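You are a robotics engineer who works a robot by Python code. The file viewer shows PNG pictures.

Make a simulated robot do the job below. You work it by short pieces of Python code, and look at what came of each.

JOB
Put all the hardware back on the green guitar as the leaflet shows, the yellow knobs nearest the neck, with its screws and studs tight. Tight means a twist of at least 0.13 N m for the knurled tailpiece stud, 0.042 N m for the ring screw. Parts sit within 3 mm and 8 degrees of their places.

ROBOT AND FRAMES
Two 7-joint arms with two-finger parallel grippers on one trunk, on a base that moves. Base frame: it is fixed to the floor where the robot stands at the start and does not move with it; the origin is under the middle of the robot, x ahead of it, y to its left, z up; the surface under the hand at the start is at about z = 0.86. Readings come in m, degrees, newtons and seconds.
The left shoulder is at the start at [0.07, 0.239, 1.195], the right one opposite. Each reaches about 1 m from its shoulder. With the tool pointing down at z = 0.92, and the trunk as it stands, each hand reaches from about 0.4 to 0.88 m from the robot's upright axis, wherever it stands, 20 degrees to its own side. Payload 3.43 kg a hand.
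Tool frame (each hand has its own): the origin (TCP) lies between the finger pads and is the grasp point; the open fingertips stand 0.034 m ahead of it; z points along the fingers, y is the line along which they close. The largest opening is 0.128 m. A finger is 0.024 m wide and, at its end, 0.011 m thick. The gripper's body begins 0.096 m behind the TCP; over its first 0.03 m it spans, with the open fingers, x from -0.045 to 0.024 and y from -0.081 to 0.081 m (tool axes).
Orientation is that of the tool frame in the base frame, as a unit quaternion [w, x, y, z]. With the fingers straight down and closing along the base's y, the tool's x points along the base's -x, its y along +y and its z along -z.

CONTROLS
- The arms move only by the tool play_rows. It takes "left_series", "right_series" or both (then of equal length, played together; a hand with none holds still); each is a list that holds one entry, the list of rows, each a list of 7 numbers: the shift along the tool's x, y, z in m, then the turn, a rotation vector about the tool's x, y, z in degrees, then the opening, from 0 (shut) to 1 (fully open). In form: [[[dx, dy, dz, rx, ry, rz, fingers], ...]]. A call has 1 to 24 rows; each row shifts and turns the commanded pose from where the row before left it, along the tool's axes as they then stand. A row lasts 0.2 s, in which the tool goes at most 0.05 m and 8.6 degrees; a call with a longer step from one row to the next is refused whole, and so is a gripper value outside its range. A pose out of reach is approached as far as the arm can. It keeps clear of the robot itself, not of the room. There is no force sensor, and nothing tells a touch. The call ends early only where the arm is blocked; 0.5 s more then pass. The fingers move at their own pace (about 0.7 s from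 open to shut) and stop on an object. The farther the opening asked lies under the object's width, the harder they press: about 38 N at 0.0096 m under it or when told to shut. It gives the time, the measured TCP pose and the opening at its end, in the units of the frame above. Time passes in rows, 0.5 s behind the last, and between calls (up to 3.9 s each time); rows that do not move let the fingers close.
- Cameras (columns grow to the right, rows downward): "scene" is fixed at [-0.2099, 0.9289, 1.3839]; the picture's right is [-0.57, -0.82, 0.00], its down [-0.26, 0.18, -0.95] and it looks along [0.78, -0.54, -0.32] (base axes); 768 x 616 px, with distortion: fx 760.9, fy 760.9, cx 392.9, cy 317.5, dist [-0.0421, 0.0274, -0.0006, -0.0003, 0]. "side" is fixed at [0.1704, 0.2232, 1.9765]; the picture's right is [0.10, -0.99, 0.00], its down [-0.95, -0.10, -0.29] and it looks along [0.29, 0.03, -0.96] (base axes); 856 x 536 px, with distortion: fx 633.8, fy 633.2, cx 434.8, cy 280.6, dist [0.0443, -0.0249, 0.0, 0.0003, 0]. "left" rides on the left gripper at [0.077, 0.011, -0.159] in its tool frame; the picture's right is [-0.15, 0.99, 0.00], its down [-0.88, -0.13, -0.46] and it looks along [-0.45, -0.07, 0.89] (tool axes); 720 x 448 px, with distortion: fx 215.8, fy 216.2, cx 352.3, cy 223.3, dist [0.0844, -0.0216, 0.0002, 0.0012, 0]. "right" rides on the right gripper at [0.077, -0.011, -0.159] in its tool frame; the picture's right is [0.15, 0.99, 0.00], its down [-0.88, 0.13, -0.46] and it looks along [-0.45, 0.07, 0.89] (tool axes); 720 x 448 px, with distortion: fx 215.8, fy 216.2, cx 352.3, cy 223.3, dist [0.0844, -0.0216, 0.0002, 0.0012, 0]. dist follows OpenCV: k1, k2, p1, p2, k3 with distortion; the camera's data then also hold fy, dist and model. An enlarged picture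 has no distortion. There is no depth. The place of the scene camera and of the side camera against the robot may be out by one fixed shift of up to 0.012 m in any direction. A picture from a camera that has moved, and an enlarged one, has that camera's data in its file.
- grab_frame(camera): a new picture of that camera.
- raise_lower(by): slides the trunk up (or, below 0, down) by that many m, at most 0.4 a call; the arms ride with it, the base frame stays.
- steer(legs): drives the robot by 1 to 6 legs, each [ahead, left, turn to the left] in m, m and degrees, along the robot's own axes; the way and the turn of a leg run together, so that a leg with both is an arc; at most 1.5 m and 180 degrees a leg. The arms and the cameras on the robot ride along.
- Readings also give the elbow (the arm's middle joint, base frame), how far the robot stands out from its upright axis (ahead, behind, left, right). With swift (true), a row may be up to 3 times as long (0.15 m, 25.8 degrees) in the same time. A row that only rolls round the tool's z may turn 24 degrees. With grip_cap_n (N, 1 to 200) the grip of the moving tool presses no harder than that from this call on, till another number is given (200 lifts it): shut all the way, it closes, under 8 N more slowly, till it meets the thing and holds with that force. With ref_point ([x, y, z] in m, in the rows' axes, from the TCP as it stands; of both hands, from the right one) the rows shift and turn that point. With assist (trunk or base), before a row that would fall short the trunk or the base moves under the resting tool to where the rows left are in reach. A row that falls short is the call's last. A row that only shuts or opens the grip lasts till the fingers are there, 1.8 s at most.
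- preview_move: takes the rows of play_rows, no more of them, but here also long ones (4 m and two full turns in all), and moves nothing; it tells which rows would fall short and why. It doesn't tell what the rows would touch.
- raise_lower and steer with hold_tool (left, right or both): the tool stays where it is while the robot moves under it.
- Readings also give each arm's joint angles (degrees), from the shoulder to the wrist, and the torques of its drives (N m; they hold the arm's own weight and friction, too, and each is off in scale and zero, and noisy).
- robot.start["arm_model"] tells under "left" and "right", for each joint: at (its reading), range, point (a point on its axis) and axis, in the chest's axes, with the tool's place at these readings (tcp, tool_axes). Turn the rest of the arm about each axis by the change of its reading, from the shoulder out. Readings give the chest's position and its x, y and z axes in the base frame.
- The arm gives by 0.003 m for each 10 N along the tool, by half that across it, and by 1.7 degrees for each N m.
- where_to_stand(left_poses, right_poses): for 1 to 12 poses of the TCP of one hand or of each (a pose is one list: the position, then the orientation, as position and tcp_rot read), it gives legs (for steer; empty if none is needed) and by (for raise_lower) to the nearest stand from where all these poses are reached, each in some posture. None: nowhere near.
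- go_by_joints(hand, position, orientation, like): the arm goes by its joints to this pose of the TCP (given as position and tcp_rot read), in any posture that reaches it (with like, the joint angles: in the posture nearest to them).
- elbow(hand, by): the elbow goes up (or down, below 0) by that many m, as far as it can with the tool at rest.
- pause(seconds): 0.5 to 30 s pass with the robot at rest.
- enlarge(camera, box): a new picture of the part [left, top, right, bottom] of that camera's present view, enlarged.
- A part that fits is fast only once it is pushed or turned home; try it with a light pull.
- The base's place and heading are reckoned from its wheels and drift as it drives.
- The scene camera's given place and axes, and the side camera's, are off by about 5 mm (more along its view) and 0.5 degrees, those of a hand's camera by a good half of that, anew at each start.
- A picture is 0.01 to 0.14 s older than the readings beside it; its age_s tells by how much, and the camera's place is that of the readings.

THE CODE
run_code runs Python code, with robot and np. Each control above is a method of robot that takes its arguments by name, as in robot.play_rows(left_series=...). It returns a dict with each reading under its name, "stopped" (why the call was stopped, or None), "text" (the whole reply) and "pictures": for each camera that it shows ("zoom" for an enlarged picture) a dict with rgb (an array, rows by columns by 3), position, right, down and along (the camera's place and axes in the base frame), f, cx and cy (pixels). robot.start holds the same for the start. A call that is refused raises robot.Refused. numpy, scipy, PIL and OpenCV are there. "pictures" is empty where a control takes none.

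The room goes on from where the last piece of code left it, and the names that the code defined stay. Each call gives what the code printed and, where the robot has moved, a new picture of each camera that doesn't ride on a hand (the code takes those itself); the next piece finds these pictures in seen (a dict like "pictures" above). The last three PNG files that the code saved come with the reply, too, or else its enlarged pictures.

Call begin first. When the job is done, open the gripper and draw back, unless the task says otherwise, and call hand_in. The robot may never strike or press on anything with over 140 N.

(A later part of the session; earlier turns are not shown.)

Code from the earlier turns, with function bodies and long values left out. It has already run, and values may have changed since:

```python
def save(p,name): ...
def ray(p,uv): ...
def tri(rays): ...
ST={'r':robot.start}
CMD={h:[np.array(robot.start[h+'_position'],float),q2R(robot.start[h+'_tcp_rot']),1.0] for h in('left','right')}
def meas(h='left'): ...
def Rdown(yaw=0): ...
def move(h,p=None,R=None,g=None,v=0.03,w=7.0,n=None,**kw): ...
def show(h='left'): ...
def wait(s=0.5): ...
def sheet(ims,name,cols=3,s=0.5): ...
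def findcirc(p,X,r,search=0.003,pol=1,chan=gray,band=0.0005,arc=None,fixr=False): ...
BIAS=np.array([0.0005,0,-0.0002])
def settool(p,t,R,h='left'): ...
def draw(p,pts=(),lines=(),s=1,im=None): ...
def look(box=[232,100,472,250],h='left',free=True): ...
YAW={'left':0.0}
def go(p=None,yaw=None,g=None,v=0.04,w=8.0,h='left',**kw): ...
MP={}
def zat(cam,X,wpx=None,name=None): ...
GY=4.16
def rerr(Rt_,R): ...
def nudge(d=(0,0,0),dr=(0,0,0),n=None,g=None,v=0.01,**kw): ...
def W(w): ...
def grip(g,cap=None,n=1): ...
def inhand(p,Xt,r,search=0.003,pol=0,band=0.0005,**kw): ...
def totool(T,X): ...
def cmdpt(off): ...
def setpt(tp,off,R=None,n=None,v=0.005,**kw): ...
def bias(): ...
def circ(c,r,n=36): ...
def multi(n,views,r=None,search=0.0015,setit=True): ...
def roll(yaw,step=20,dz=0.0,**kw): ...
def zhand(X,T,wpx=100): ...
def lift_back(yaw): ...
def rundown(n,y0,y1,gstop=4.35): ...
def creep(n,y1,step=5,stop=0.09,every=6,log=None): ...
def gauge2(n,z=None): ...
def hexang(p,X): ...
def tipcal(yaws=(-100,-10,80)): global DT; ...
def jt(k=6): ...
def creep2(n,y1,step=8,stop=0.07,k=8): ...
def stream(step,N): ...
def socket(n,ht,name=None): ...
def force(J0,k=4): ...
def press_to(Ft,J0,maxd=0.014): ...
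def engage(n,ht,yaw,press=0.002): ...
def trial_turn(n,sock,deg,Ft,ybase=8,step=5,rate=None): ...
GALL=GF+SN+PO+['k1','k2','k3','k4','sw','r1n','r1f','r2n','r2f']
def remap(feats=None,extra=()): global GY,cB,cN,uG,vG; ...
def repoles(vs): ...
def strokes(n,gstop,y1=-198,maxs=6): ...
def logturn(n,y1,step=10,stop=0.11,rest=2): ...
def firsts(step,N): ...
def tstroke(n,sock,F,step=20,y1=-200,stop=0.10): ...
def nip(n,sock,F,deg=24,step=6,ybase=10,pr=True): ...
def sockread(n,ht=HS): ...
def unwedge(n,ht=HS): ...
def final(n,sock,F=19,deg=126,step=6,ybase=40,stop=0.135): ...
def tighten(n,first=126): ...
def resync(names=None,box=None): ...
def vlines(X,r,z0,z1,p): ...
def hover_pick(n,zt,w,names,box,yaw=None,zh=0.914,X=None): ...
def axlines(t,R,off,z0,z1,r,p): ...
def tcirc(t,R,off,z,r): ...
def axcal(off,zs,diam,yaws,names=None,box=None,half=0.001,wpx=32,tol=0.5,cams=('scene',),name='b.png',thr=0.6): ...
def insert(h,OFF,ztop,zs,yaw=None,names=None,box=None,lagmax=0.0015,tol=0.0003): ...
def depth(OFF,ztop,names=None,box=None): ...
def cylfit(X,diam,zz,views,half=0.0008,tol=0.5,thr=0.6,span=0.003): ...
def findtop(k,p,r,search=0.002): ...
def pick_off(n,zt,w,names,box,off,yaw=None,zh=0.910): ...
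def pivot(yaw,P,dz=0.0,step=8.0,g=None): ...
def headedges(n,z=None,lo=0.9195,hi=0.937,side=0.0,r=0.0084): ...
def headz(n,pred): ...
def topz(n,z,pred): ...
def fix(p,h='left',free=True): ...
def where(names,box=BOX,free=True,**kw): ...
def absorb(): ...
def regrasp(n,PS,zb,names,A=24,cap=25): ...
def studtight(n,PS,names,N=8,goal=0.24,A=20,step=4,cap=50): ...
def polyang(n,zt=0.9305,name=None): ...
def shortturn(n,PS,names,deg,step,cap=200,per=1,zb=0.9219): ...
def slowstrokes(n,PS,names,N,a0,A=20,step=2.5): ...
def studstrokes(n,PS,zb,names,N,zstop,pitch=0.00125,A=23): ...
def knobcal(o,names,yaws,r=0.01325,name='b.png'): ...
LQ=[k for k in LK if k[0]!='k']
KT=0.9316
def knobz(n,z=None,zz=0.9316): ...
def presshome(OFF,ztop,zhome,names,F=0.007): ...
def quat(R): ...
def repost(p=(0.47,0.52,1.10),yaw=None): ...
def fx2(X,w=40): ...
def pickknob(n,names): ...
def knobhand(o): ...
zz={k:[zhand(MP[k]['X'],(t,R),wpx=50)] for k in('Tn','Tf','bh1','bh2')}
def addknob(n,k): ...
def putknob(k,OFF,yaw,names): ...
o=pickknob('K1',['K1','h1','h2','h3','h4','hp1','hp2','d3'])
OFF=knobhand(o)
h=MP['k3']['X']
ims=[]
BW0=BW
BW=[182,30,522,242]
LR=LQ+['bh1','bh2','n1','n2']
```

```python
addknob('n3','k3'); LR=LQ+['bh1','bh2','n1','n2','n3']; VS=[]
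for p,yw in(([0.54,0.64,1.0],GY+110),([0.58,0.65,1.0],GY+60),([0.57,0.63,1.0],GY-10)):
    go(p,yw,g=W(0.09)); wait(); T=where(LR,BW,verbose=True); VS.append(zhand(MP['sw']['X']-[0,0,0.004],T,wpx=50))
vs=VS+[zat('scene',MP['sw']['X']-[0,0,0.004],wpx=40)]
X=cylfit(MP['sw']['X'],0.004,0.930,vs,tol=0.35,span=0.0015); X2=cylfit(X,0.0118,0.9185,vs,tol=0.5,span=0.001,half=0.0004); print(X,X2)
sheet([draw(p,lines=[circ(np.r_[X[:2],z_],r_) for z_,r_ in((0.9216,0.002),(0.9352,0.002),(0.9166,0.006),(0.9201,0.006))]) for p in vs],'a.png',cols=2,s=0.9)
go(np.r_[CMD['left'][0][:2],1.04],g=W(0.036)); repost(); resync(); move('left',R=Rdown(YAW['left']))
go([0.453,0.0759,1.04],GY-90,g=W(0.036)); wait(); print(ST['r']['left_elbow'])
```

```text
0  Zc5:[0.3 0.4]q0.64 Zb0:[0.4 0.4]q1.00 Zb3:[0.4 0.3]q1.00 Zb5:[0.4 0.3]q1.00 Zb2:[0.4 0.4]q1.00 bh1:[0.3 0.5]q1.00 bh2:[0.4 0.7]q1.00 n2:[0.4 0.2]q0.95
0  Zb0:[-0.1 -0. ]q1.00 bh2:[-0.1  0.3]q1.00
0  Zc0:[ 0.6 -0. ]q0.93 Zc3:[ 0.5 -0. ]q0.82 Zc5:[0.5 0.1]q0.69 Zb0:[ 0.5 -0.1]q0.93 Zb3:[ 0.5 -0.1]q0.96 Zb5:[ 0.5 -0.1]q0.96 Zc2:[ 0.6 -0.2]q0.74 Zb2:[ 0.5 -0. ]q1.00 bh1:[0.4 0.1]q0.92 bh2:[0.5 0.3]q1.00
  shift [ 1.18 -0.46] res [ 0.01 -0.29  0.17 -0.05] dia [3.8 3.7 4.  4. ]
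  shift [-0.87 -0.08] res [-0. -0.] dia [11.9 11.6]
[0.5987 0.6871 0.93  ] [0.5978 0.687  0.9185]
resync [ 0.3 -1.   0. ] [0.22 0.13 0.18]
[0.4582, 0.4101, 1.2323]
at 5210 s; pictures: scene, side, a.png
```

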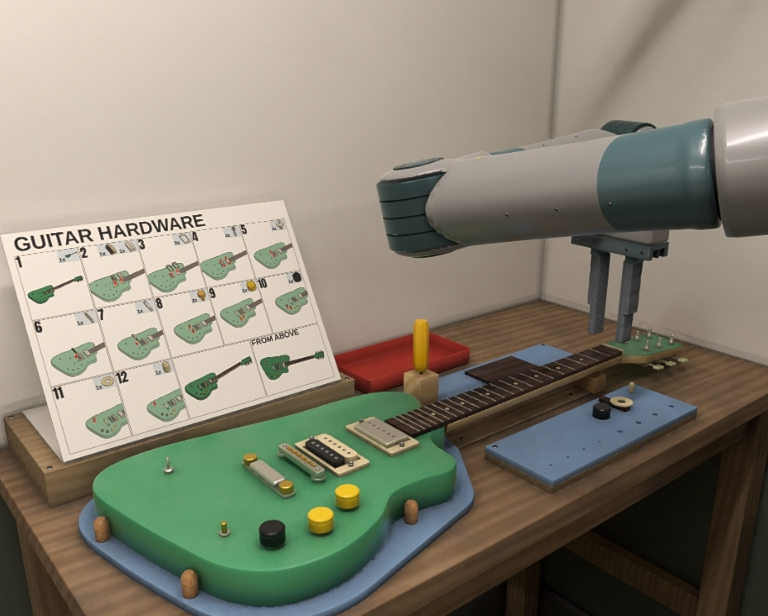

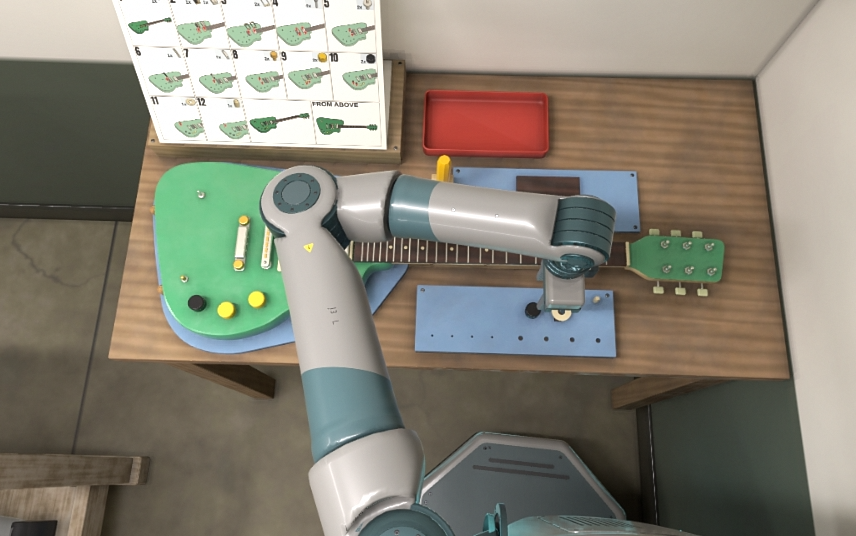

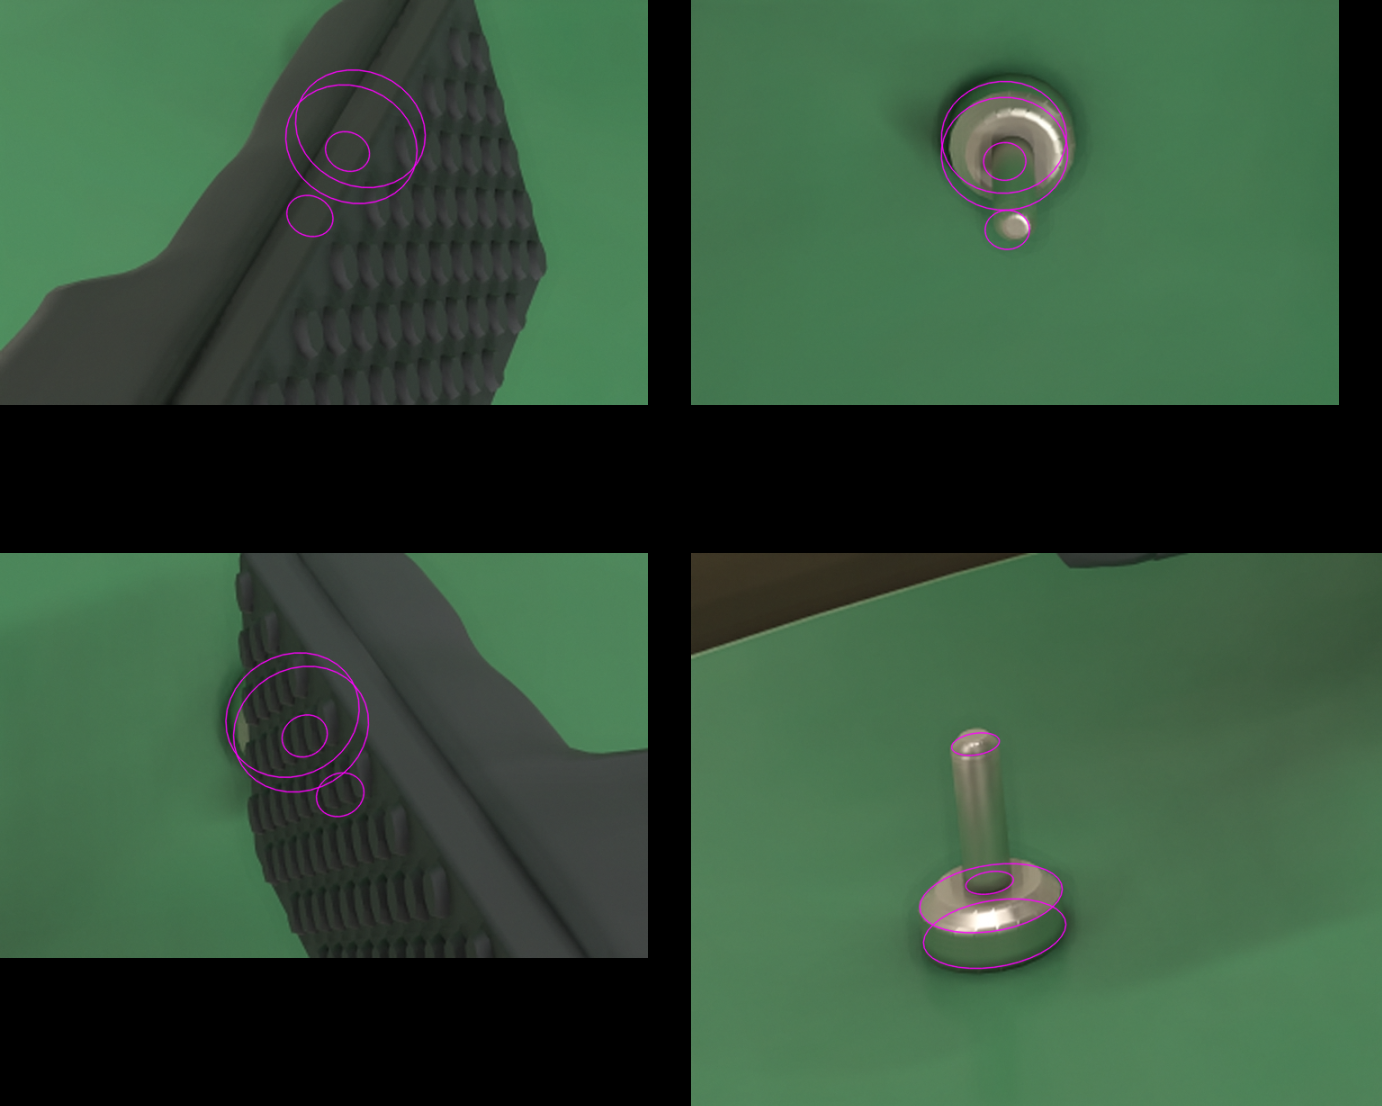

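```python
Xs=np.array([0.5976,0.6873,0.9365]); vs=[VS[1]]+fx2(Xs-[0,0,0.008],32)
X=cylfit(Xs,0.004,0.930,vs,tol=0.35,span=0.0012); X2=cylfit(Xs,0.0118,0.9185,vs,tol=0.5,span=0.001,half=0.0004); print(X,X2)
rs=[]
for p in vs:
    d=findcirc(p,np.r_[Xs[:2],0.9369],0.0011,0.001,pol=0,band=0.0003); print(d and (d['X'],d['r'],d['q']))
sheet([draw(p,lines=[circ(np.r_[Xs[:2],z_],r_) for z_,r_ in((0.9216,0.002),(0.9352,0.002),(0.9166,0.0059),(0.9201,0.0059))]) for p in vs],'d.png',cols=2,s=0.9)
o=pickknob('K2',['K2','W','h2','h3','h4','hp1','hp2','ht1'])
go([0.45,0.55,1.03],GY); go([0.44,0.66,1.0],GY+110); wait(); OFF=knobhand(o); show()
print(putknob('k4',OFF,GY+110,LR)); import shutil; shutil.copy('d.png','c.png')
```

```text
shift [0.21 0.15] res [ 0.77  0.01 -0.03] dia [3.8 4.  4. ]
  shift [-0.6 -0.7] res [ 0.47  0.01 -0.05] dia [12.  11.5 11.8]
[0.5978 0.6875 0.93  ] [0.597  0.6866 0.9185]
(array([0.5974, 0.6865, 0.9369]), np.float64(0.001221851602385842), np.float64(0.9861111111111112))
(array([0.5972, 0.6876, 0.9369]), np.float64(0.0012207527446582039), np.float64(0.7916666666666666))
(array([0.5974, 0.6872, 0.9369]), np.float64(0.0012659392093438669), np.float64(0.9722222222222222))
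  servo 2 e [ 0.08 -0.23 -0.53] rot [0.09 0.03 0.02] b [ 1.4   0.52 -0.9 ] 4 0.46
  servo 6 e [ 0.5  -0.27 -0.39] rot [ 0.09  0.03 -0.02] b [ 0.01  1.37 -0.95] 4 0.84
bottom in tool [-0.2942  0.4802 38.493 ] ['K2', 'h3', 'h4', 'hp1']
0.0258
in hand [-0.53  0.19 38.49] 0.93
left t 5237.9 pos [0.4398 0.6608 0.9997] err mm [-0.2  0.8 -0.3] rot err [ 0.12  0.19 -0.08] w 0.0258 J [59.9, 89.5, -71.4, 96.8, 88.1, -78.6, 121.5]
resync [-0.9  1.5  0.2] [ 0.12  0.19 -0.08]
0  n2:[-0.9  0.3]q0.72 n3:[-0.8  0.3]q0.95
  servo 3 e [-1.05 -0.16 -0.8 ] rot [-0.33 -0.01  0.17] b [ 0.33 -0.56  0.3 ] 2 0.36
  servo 4 e [0.09 0.25 0.19] rot [0.07 0.28 0.07] b [-0.33 -0.86 -0.51] 2 0.27
  z cmd 0.9296 act 0.9304 dev [ 0.53 -0.49  0.76] tilt [-0.05 -0.37 -0.03] w 0.0258 2
  z cmd 0.9276 act 0.9281 dev [0.37 0.3  0.54] tilt [-0.11 -0.39  0.06] w 0.0258 2
  z cmd 0.9246 act 0.9255 dev [ 0.25 -0.33  0.92] tilt [-0.05 -0.38  0.05] w 0.0258 2
  z cmd 0.9216 act 0.9228 dev [ 0.38 -0.04  1.18] tilt [-0.06 -0.24  0.14] w 0.0258 2
  z cmd 0.9196 act 0.9204 dev [ 0.59 -0.21  0.82] tilt [-0.07 -0.34 -0.02] w 0.0258 2
  z cmd 0.9176 act 0.9208 dev [ 0.11 -0.06  3.21] tilt [ 0.   -0.36 -0.  ] w 0.0258 2
  contact
bottom z 0.920805542193201 [55.6, 88.2, -72.6, 91.3, 88.3, -72.6, 117.4]
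  depth 10.86 lag 7.9 w 0.0258
  depth 11.02 lag 0.8 w 0.0258
  depth 10.90 lag -2.7 w 0.0258
held True
  depth 10.73 lag 5.3 w 0.0258
[(917.35, 3.6), (920.95, 4.5), (921.4, 4.8), (931.9, 4.1), (932.3, 3.2)]
True
at 5273 s; pictures: scene, side, a.png, b.png, c.png
```

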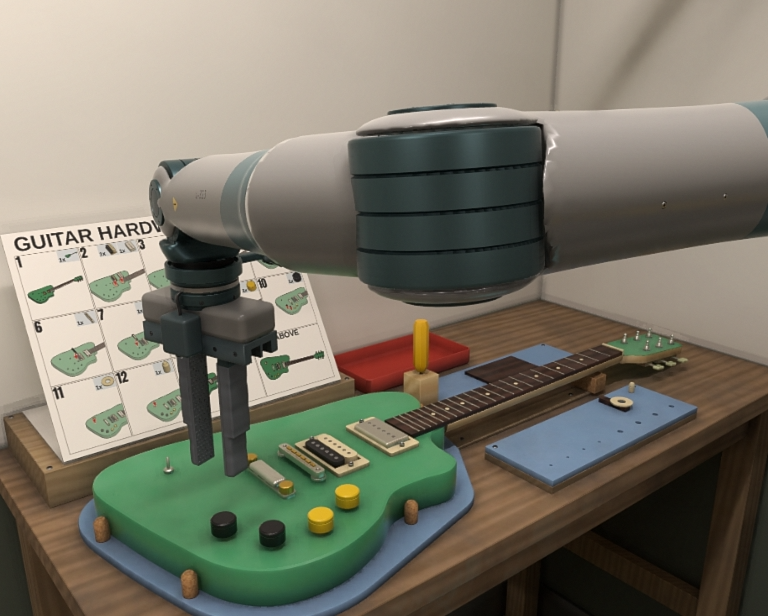

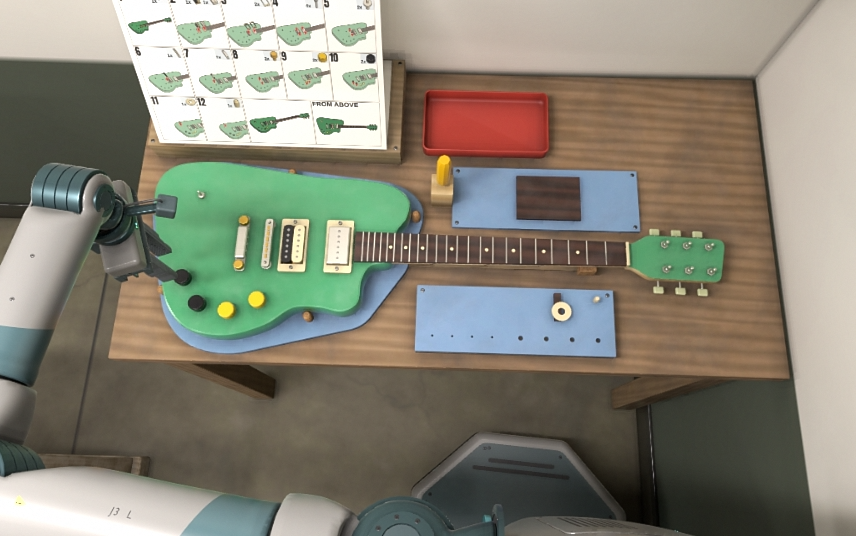

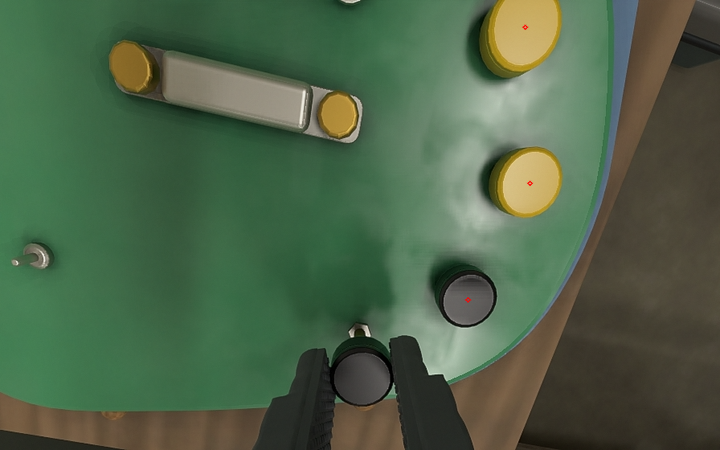

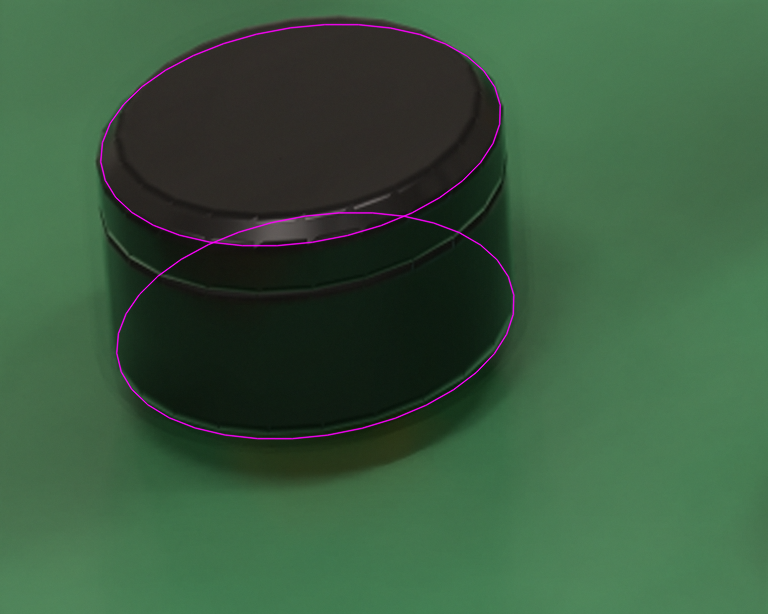

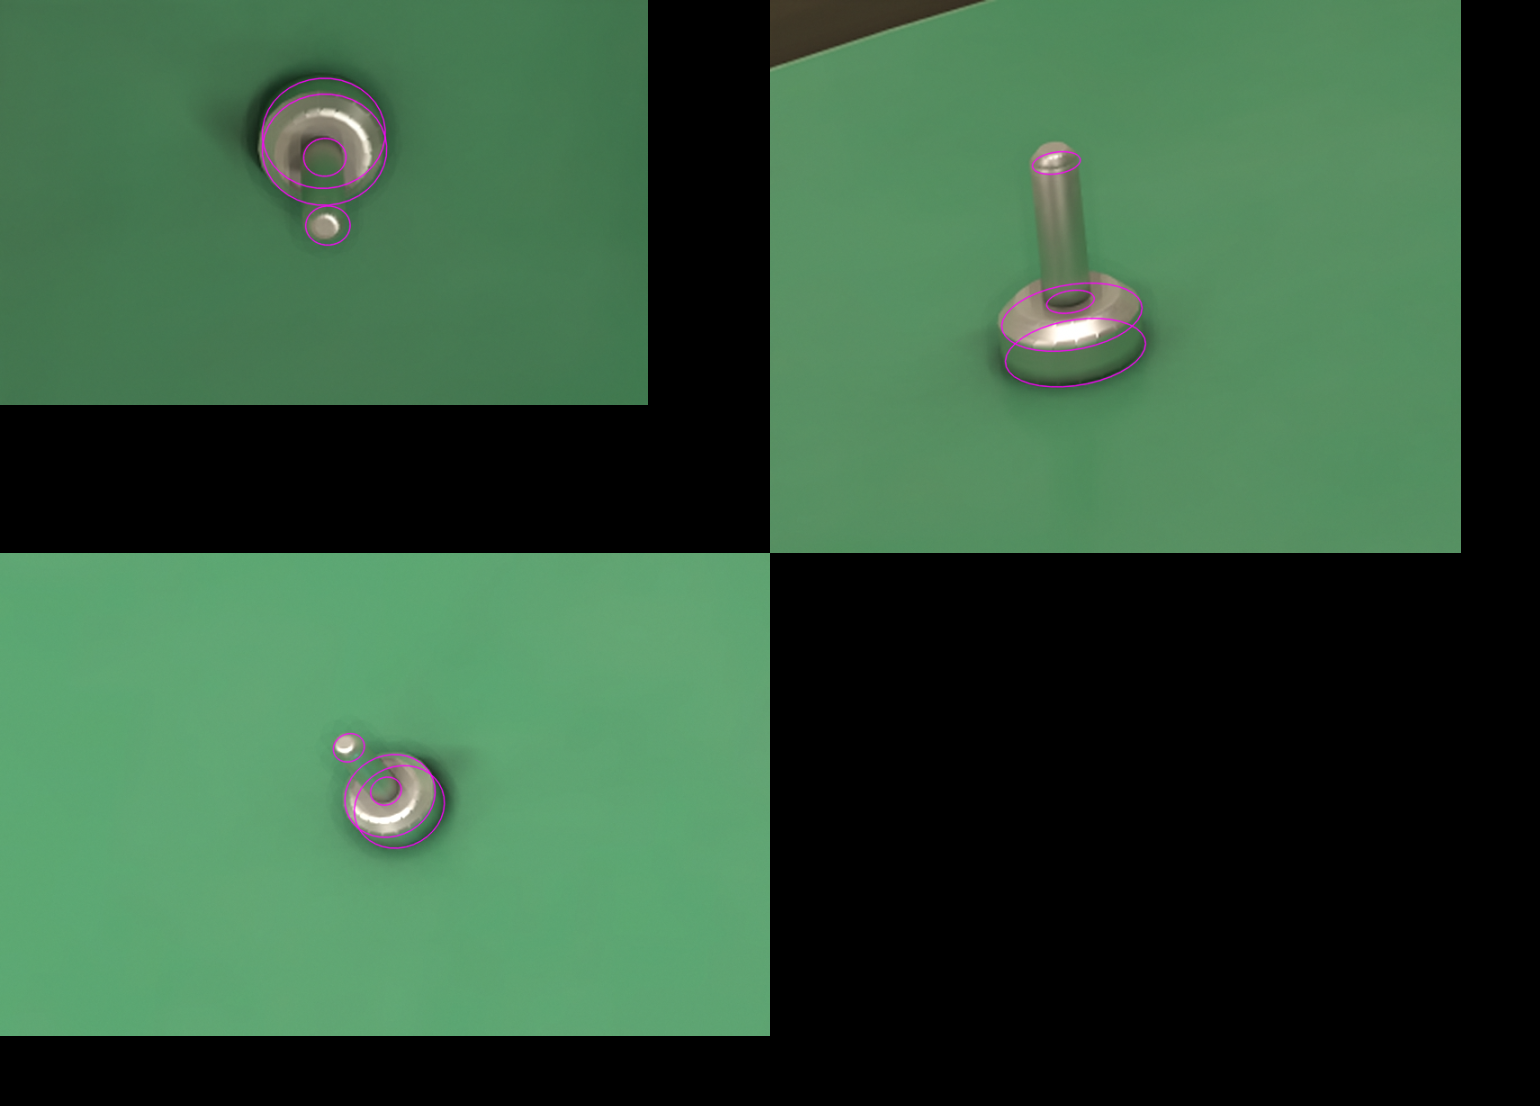

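```python
addknob('n4','k4'); MP['sw']['X']=np.array([0.5976,0.6874,0.9366]); BWW=BW; BW=BW0
repost(); resync(); move('left',R=Rdown(YAW['left'])); go([0.47,0.30,1.08]); 
if ST['r']['left_elbow'][2]<1.3: ST['r']=robot.elbow(hand='left',by=0.07)
go([0.46,0.0,1.04],GY,g=W(0.06)); go([0.46,0.0,0.97],v=0.03); wait(); resync(); move('left',R=Rdown(YAW['left'])); print(ST['r']['left_elbow'])
MP['ht2']=dict(X=np.array([0.413,-0.0417,0.8802]),r=0.0042)
LW=['W','hp1','hp2','ht1']; T=where(LW,BW,verbose=True); P0=ST['p']
multi('ht2',[zat('scene',MP['ht2']['X'],wpx=40),zat('side',MP['ht2']['X'],wpx=40),P0]); LW+=['ht2']
q=zhand(MP['W']['X'],T,wpx=80)
for r_ in(0.017,0.0065): d=findcirc(q,MP['W']['X'],r_,0.001,pol=0); print(d['X'],d['r'],d['q'])
Xt=np.array([0.487,-0.042,0.89]); z=zat('scene',Xt,wpx=24); zs_=zat('side',Xt,wpx=24); qh=zhand(Xt,T,wpx=50)
sheet([draw(p,lines=[circ(np.r_[Xt[:2],z_],0.0045) for z_ in(0.8804,0.896)]) for p in(z,zs_,qh)]+[q],'a.png',cols=2,s=0.9)
```

```text
None [58.5, 90.6, -54.9, 93.7, 90.6, -93.4, -82.9] -> [88.2, 82.4, -84.6, 112.8, 90.9, -93.1, -55.4] [0.1601, 0.6587, 1.3204]
left t 5282.6 pos [0.4702 0.5204 1.0996] err mm [ 0.2  0.4 -0.4] rot err [-0.07 -0.25 -0.02] w 0.0336 J [88.7, 82.4, -84.5, 112.8, 91.2, -93.7, -55.4]
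resync [-0.3  0.2 -0.2] [-0.03 -0.24 -0.02]
resync [-0.3 -0.3  0.7] [-0.    0.11 -0.15]
[0.4733, 0.3371, 1.2085]
0  W:[0.2 0.7]q0.86 hp1:[0.  0.8]q1.00 hp2:[0.  0.8]q1.00 ht1:[0.1 0.7]q1.00
ht2 [ 0.4129 -0.0417  0.8801] moved [-0.05 -0.02 -0.06] res [0.05 0.01 0.05]
[0.4565 0.026  0.8905] 0.016990708602864123 0.8055555555555556
[0.4565 0.026  0.8905] 0.006559288794100907 0.9444444444444444
at 5302 s; pictures: scene, side, a.png
```

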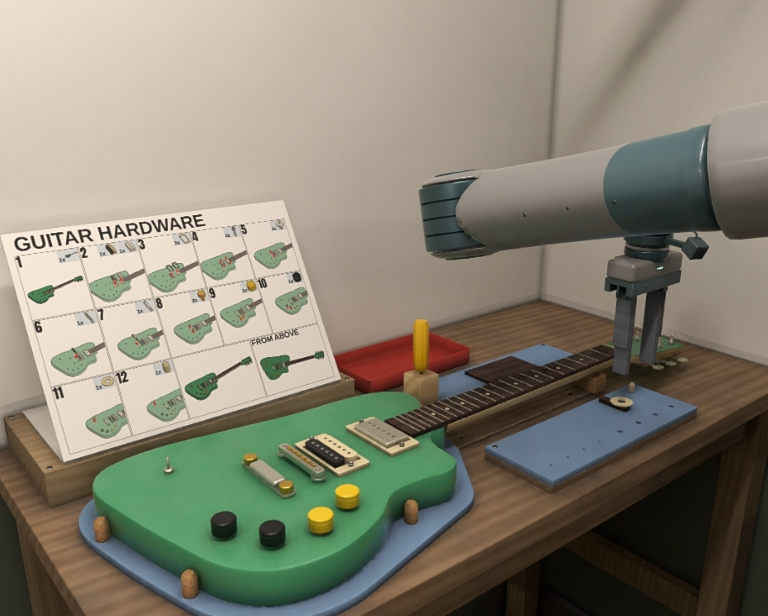

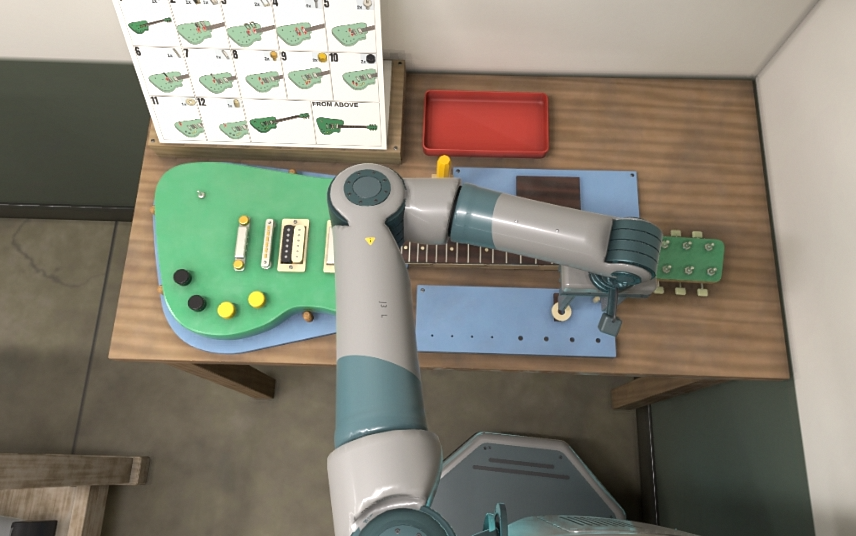

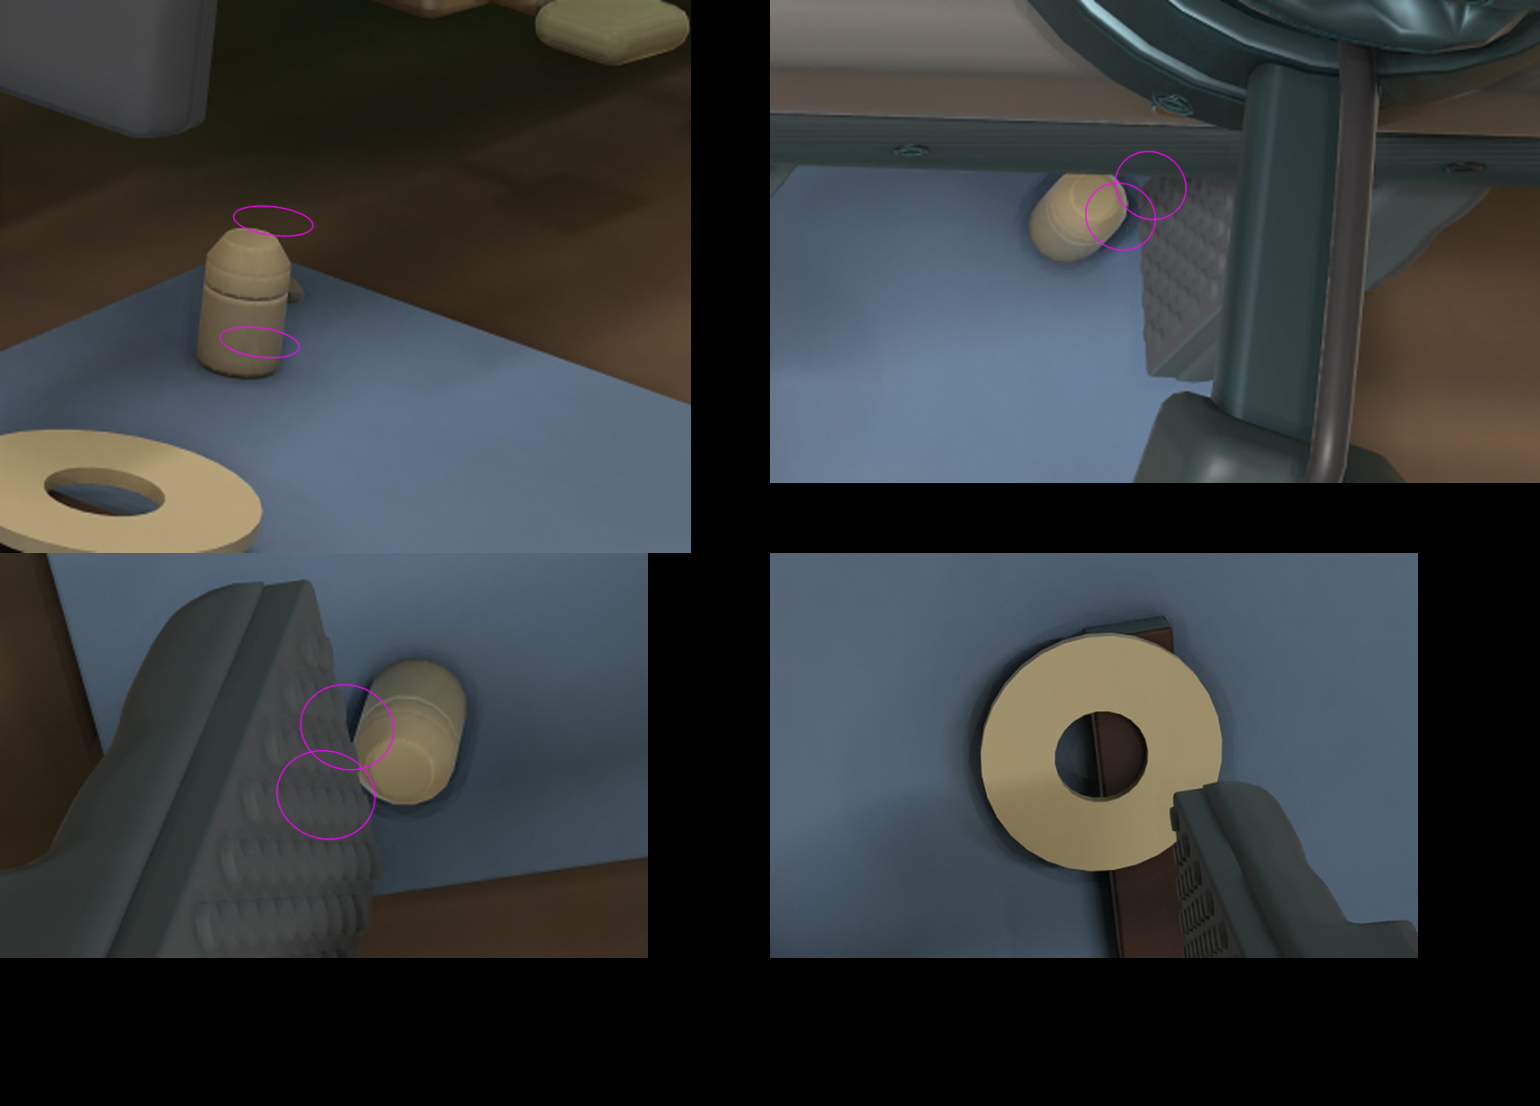

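```python
Xt,e=tri([ray(qh,[402/0.9,215/0.9]),ray(z,[249/0.9,237/0.9]),ray(zs_,[324/0.9,195/0.9])]); print('tip top',Xt,np.array(e)*1e3)
MP['W']['X'][:2]=[0.4565,0.026]
t,R=pick_off('W',0.8868,0.042,LW,BW,[0,-0.001],yaw=GY,zh=0.900); o=totool((t,R),MP['W']['X']); print('top in tool',o*1e3,ST['p']['used'])
zat('scene',MP['W']['X'],wpx=64,name='b.png'); save(look([302,150,402,222]),'a.png')
```

```text
tip top [ 0.4847 -0.0347  0.8965] [0.1383 0.0176 0.1373]
  servo 3 e [0.73 0.74 0.48] rot [ 0.02 -0.26  0.24] b [-0.2 -0.2 -0.1] 5 0.61
  servo 4 e [0.07 0.18 0.2 ] rot [-0.03  0.23 -0.21] b [ 0.01 -0.07 -0.61] 5 0.48
top in tool [-0.0954 -0.8268 29.85  ] ['W', 'hp1', 'hp2', 'ht1', 'ht2']
at 5317 s; pictures: scene, side, b.png, a.png
```

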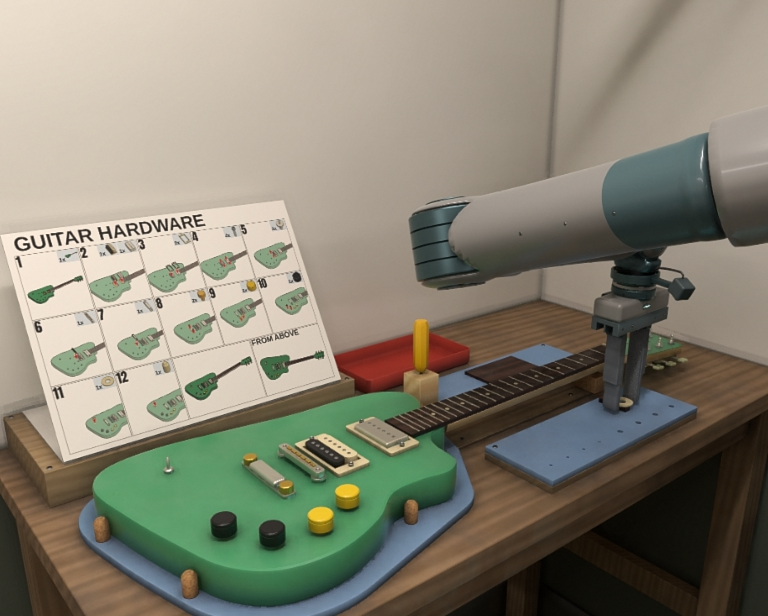

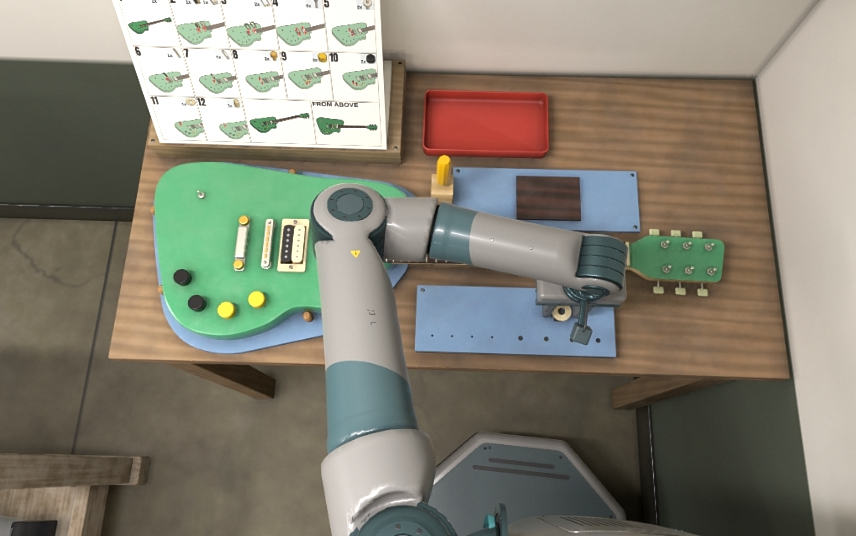

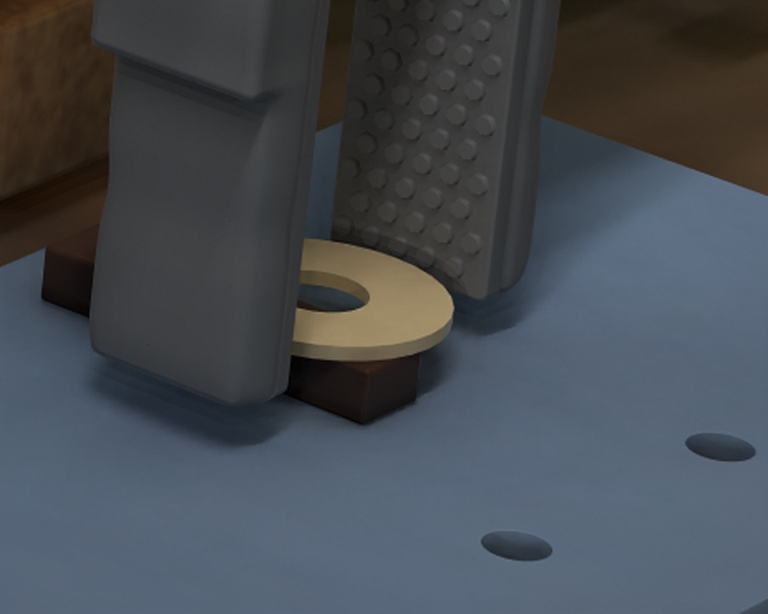

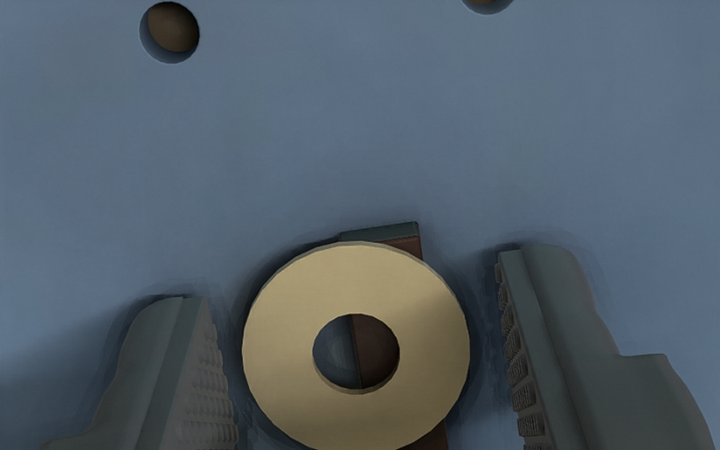

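```python
grip(W(0.037),cap=7); print(grip(0,cap=7)); print(grip(0,cap=14))
nudge([0,0,0.006],v=0.003); nudge([0,0,0.015]); wait(); LW2=['hp1','hp2','ht1','ht2']
t,R=where(LW2,BW); p=settool(look([302,160,402,230]),t,R); z=zat('scene',t+R@[0,0,0.03],wpx=64); o[1]=0
for r_ in(0.017,0.00655): d=inhand(p,o,r_,0.002); print(d['X']*1e3,d['r'],d['q'])
OW=d['X']
save(draw(z,lines=[tcirc(t,R,OW,OW[2],0.017),tcirc(t,R,OW,OW[2],0.00655)]),'b.png'); save(draw(p,lines=[tcirc(t,R,OW,OW[2],0.017),tcirc(t,R,OW,OW[2],0.00655)]),'a.png')
```

```text
0.0335
0.0331
[ 0.1286  0.3334 29.85  ] 0.01718447376059139 0.6527777777777778
[ 0.3082  0.1468 29.85  ] 0.006231504670431328 0.6111111111111112
at 5323 s; pictures: scene, side, b.png, a.png
```

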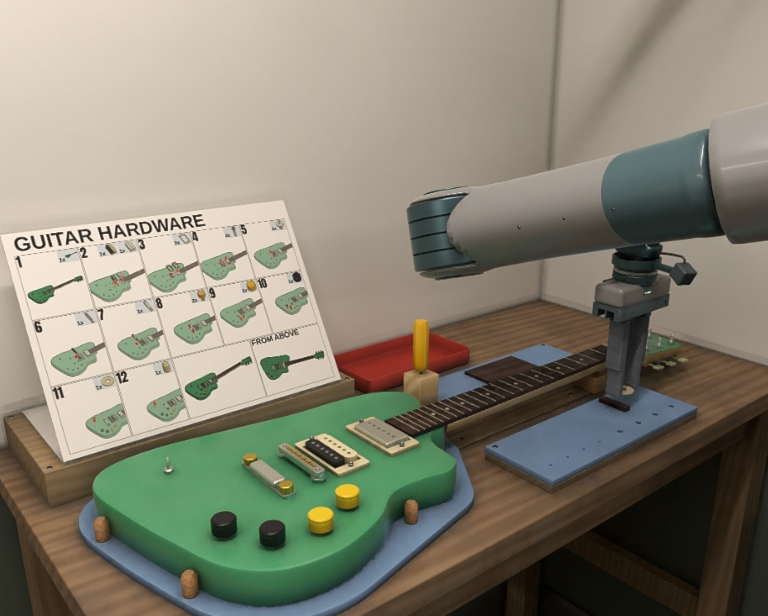

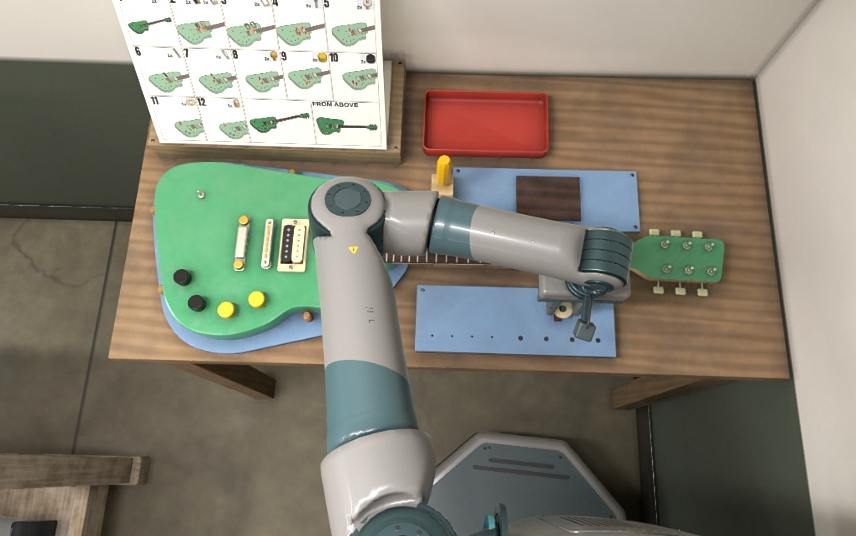

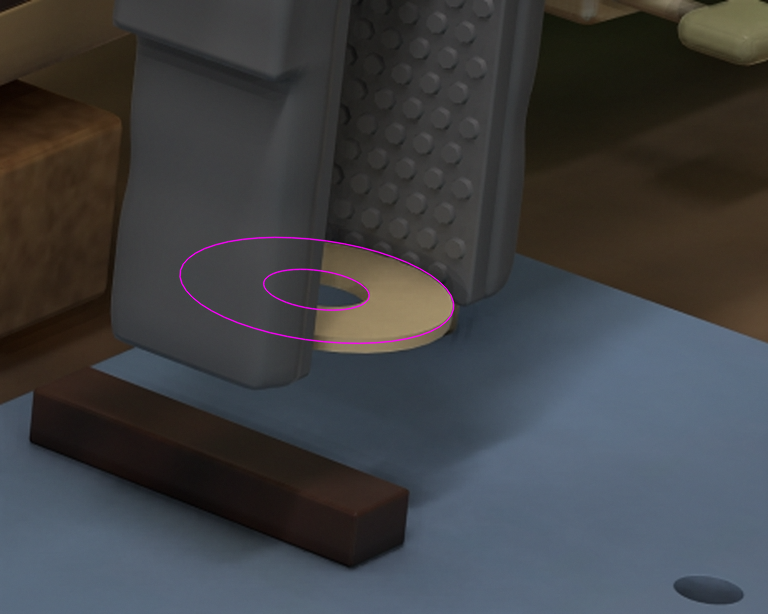

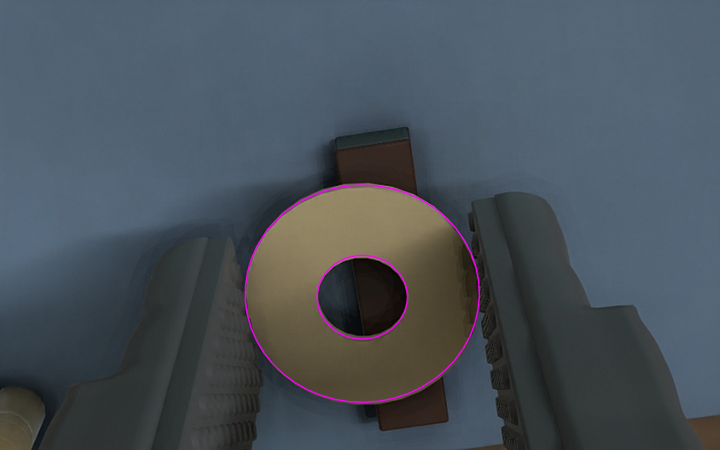

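```python
import inspect
go(np.r_[CMD['left'][0][:2],1.06]); wait(); show()
go([0.50,0.40,1.06]); wait(); show(); print(ST['r']['left_elbow'])
go([0.575,0.66,1.04]); wait(); show(); print(ST['r']['left_elbow'])
p=look([0,0,720,448]); save(p,'a.png')
z=zat('scene',MP['sw']['X']-[0,0,0.01],wpx=128,name='b.png')
```

```text
left t 5324.8 pos [0.4593 0.027  1.0594] err mm [ 3.16    0.1618 -0.6   ] rot err [0.15 0.36 0.1 ] w 0.0331 J [82.6, 20.9, -85.0, 121.3, 85.1, -95.8, 104.2]
left t 5327.9 pos [0.4996 0.4019 1.0574] err mm [-0.4  1.9 -2.6] rot err [-0.08  0.36  0.33] w 0.0331 J [82.5, 69.5, -83.1, 118.4, 87.3, -91.2, 53.0]
[0.2497, 0.6308, 1.2934]
left t 5330.6 pos [0.5746 0.6622 1.0403] err mm [-0.4  2.2  0.3] rot err [0.03 0.36 0.1 ] w 0.0331 J [82.5, 71.8, -84.9, 73.7, 88.0, -87.2, 6.2]
[0.2327, 0.6352, 1.2947]
at 5331 s; pictures: scene, side, a.png, b.png
```

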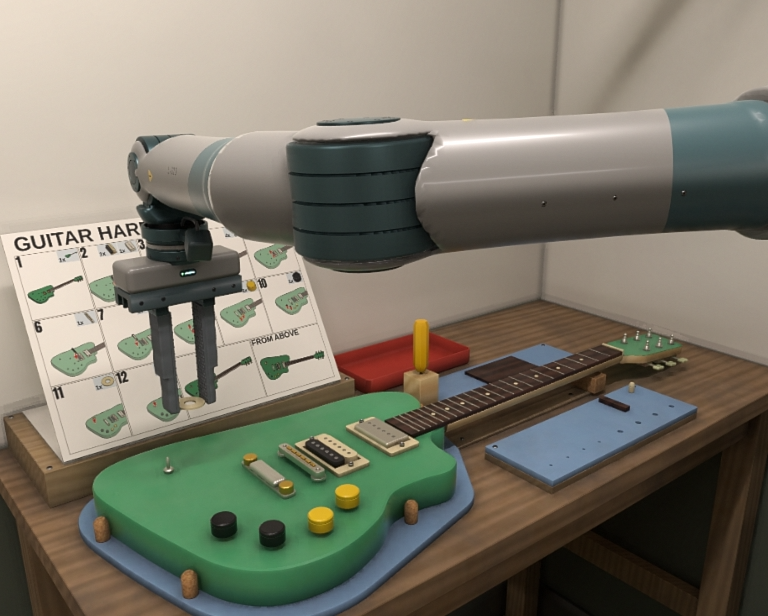

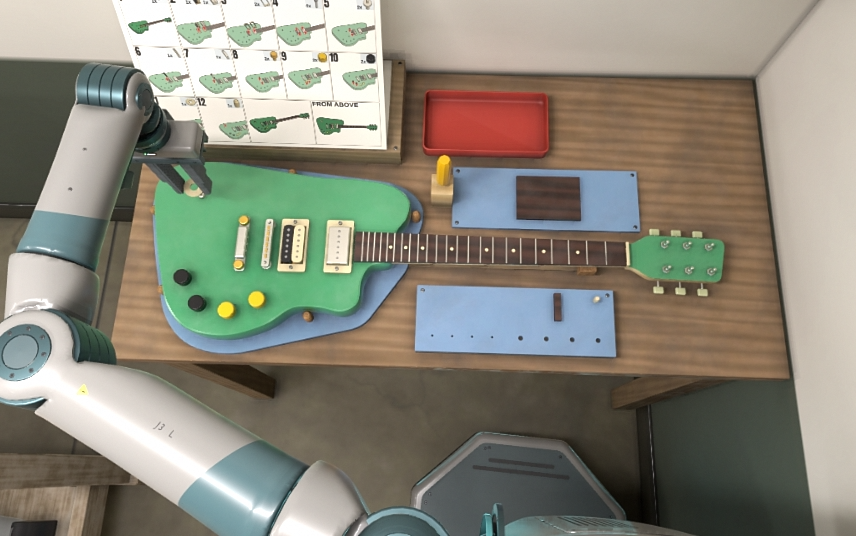

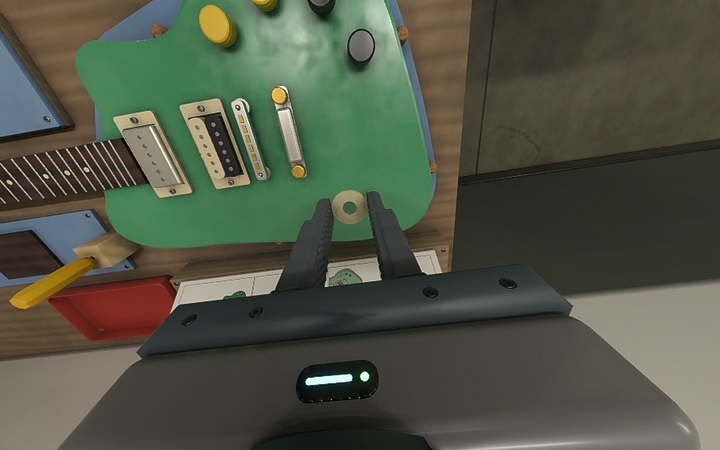

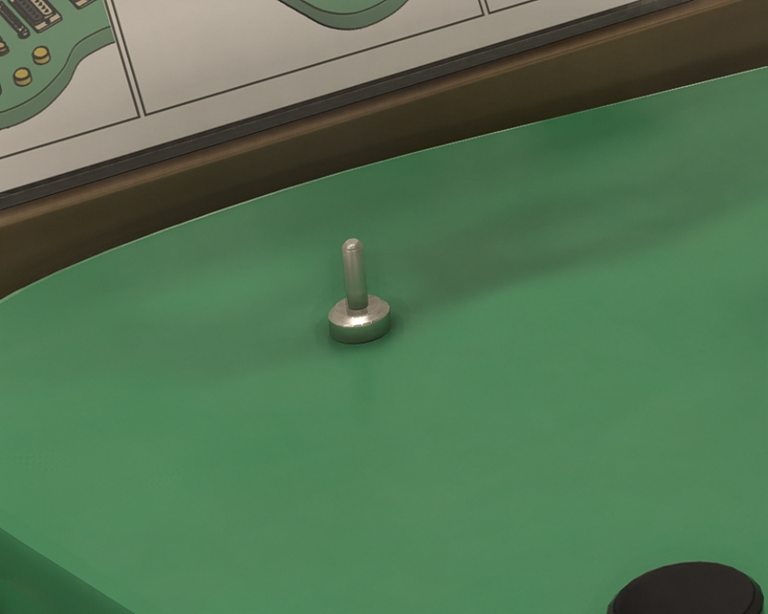

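```python
LR=LQ+['bh1','bh2','n1','n2','n3','n4']; BWW=[150,0,550,249]
h=MP['sw']['X'].copy(); OWB=np.array([0.0002,0.0002,0.03185])
setpt([h[0],h[1],0.955],OWB,Rdown(YAW['left']),v=0.02); wait(); resync(); move('left',R=Rdown(YAW['left'])); wait(); show()
try:
    t,R=where(LR,BWW,verbose=True); print(t,t+R@OWB,rerr(R,Rdown(YAW['left'])))
except Exception as e: print(e)
save(draw(ST['p'],pts=[MP[m]['X'] for m in LR+['sw']]),'a.png')
t0,R0=meas('left'); print(t0,BIAS)
p=look([300,160,400,222+30]); save(p,'b.png')
z=zat('scene',MP['sw']['X']+[0,0,0.003],wpx=96,name='c.png')
```

```text
resync [-1.   0.3  0.5] [ 0.11  0.03 -0.01]
left t 5338.5 pos [0.595  0.6881 0.9887] err mm [-1.825  0.6   -0.7  ] rot err [0.11 0.   0.12] w 0.0331 J [77.4, 67.1, -84.5, 62.0, 88.4, -82.1, -1.3]
0  Zb0:[-0.8  0.2]q0.96 Zb2:[-0.8  0.2]q0.93 bh1:[-0.9  0.4]q0.96 bh2:[-0.8  0.6]q0.97
[0.5956 0.6872 0.9886] [0.5953 0.6874 0.9568] [0.0438 0.0318 0.1968]
[0.595  0.6881 0.9887] [ 0.0005  0.     -0.0002]
at 5339 s; pictures: scene, side, a.png, b.png, c.png
```

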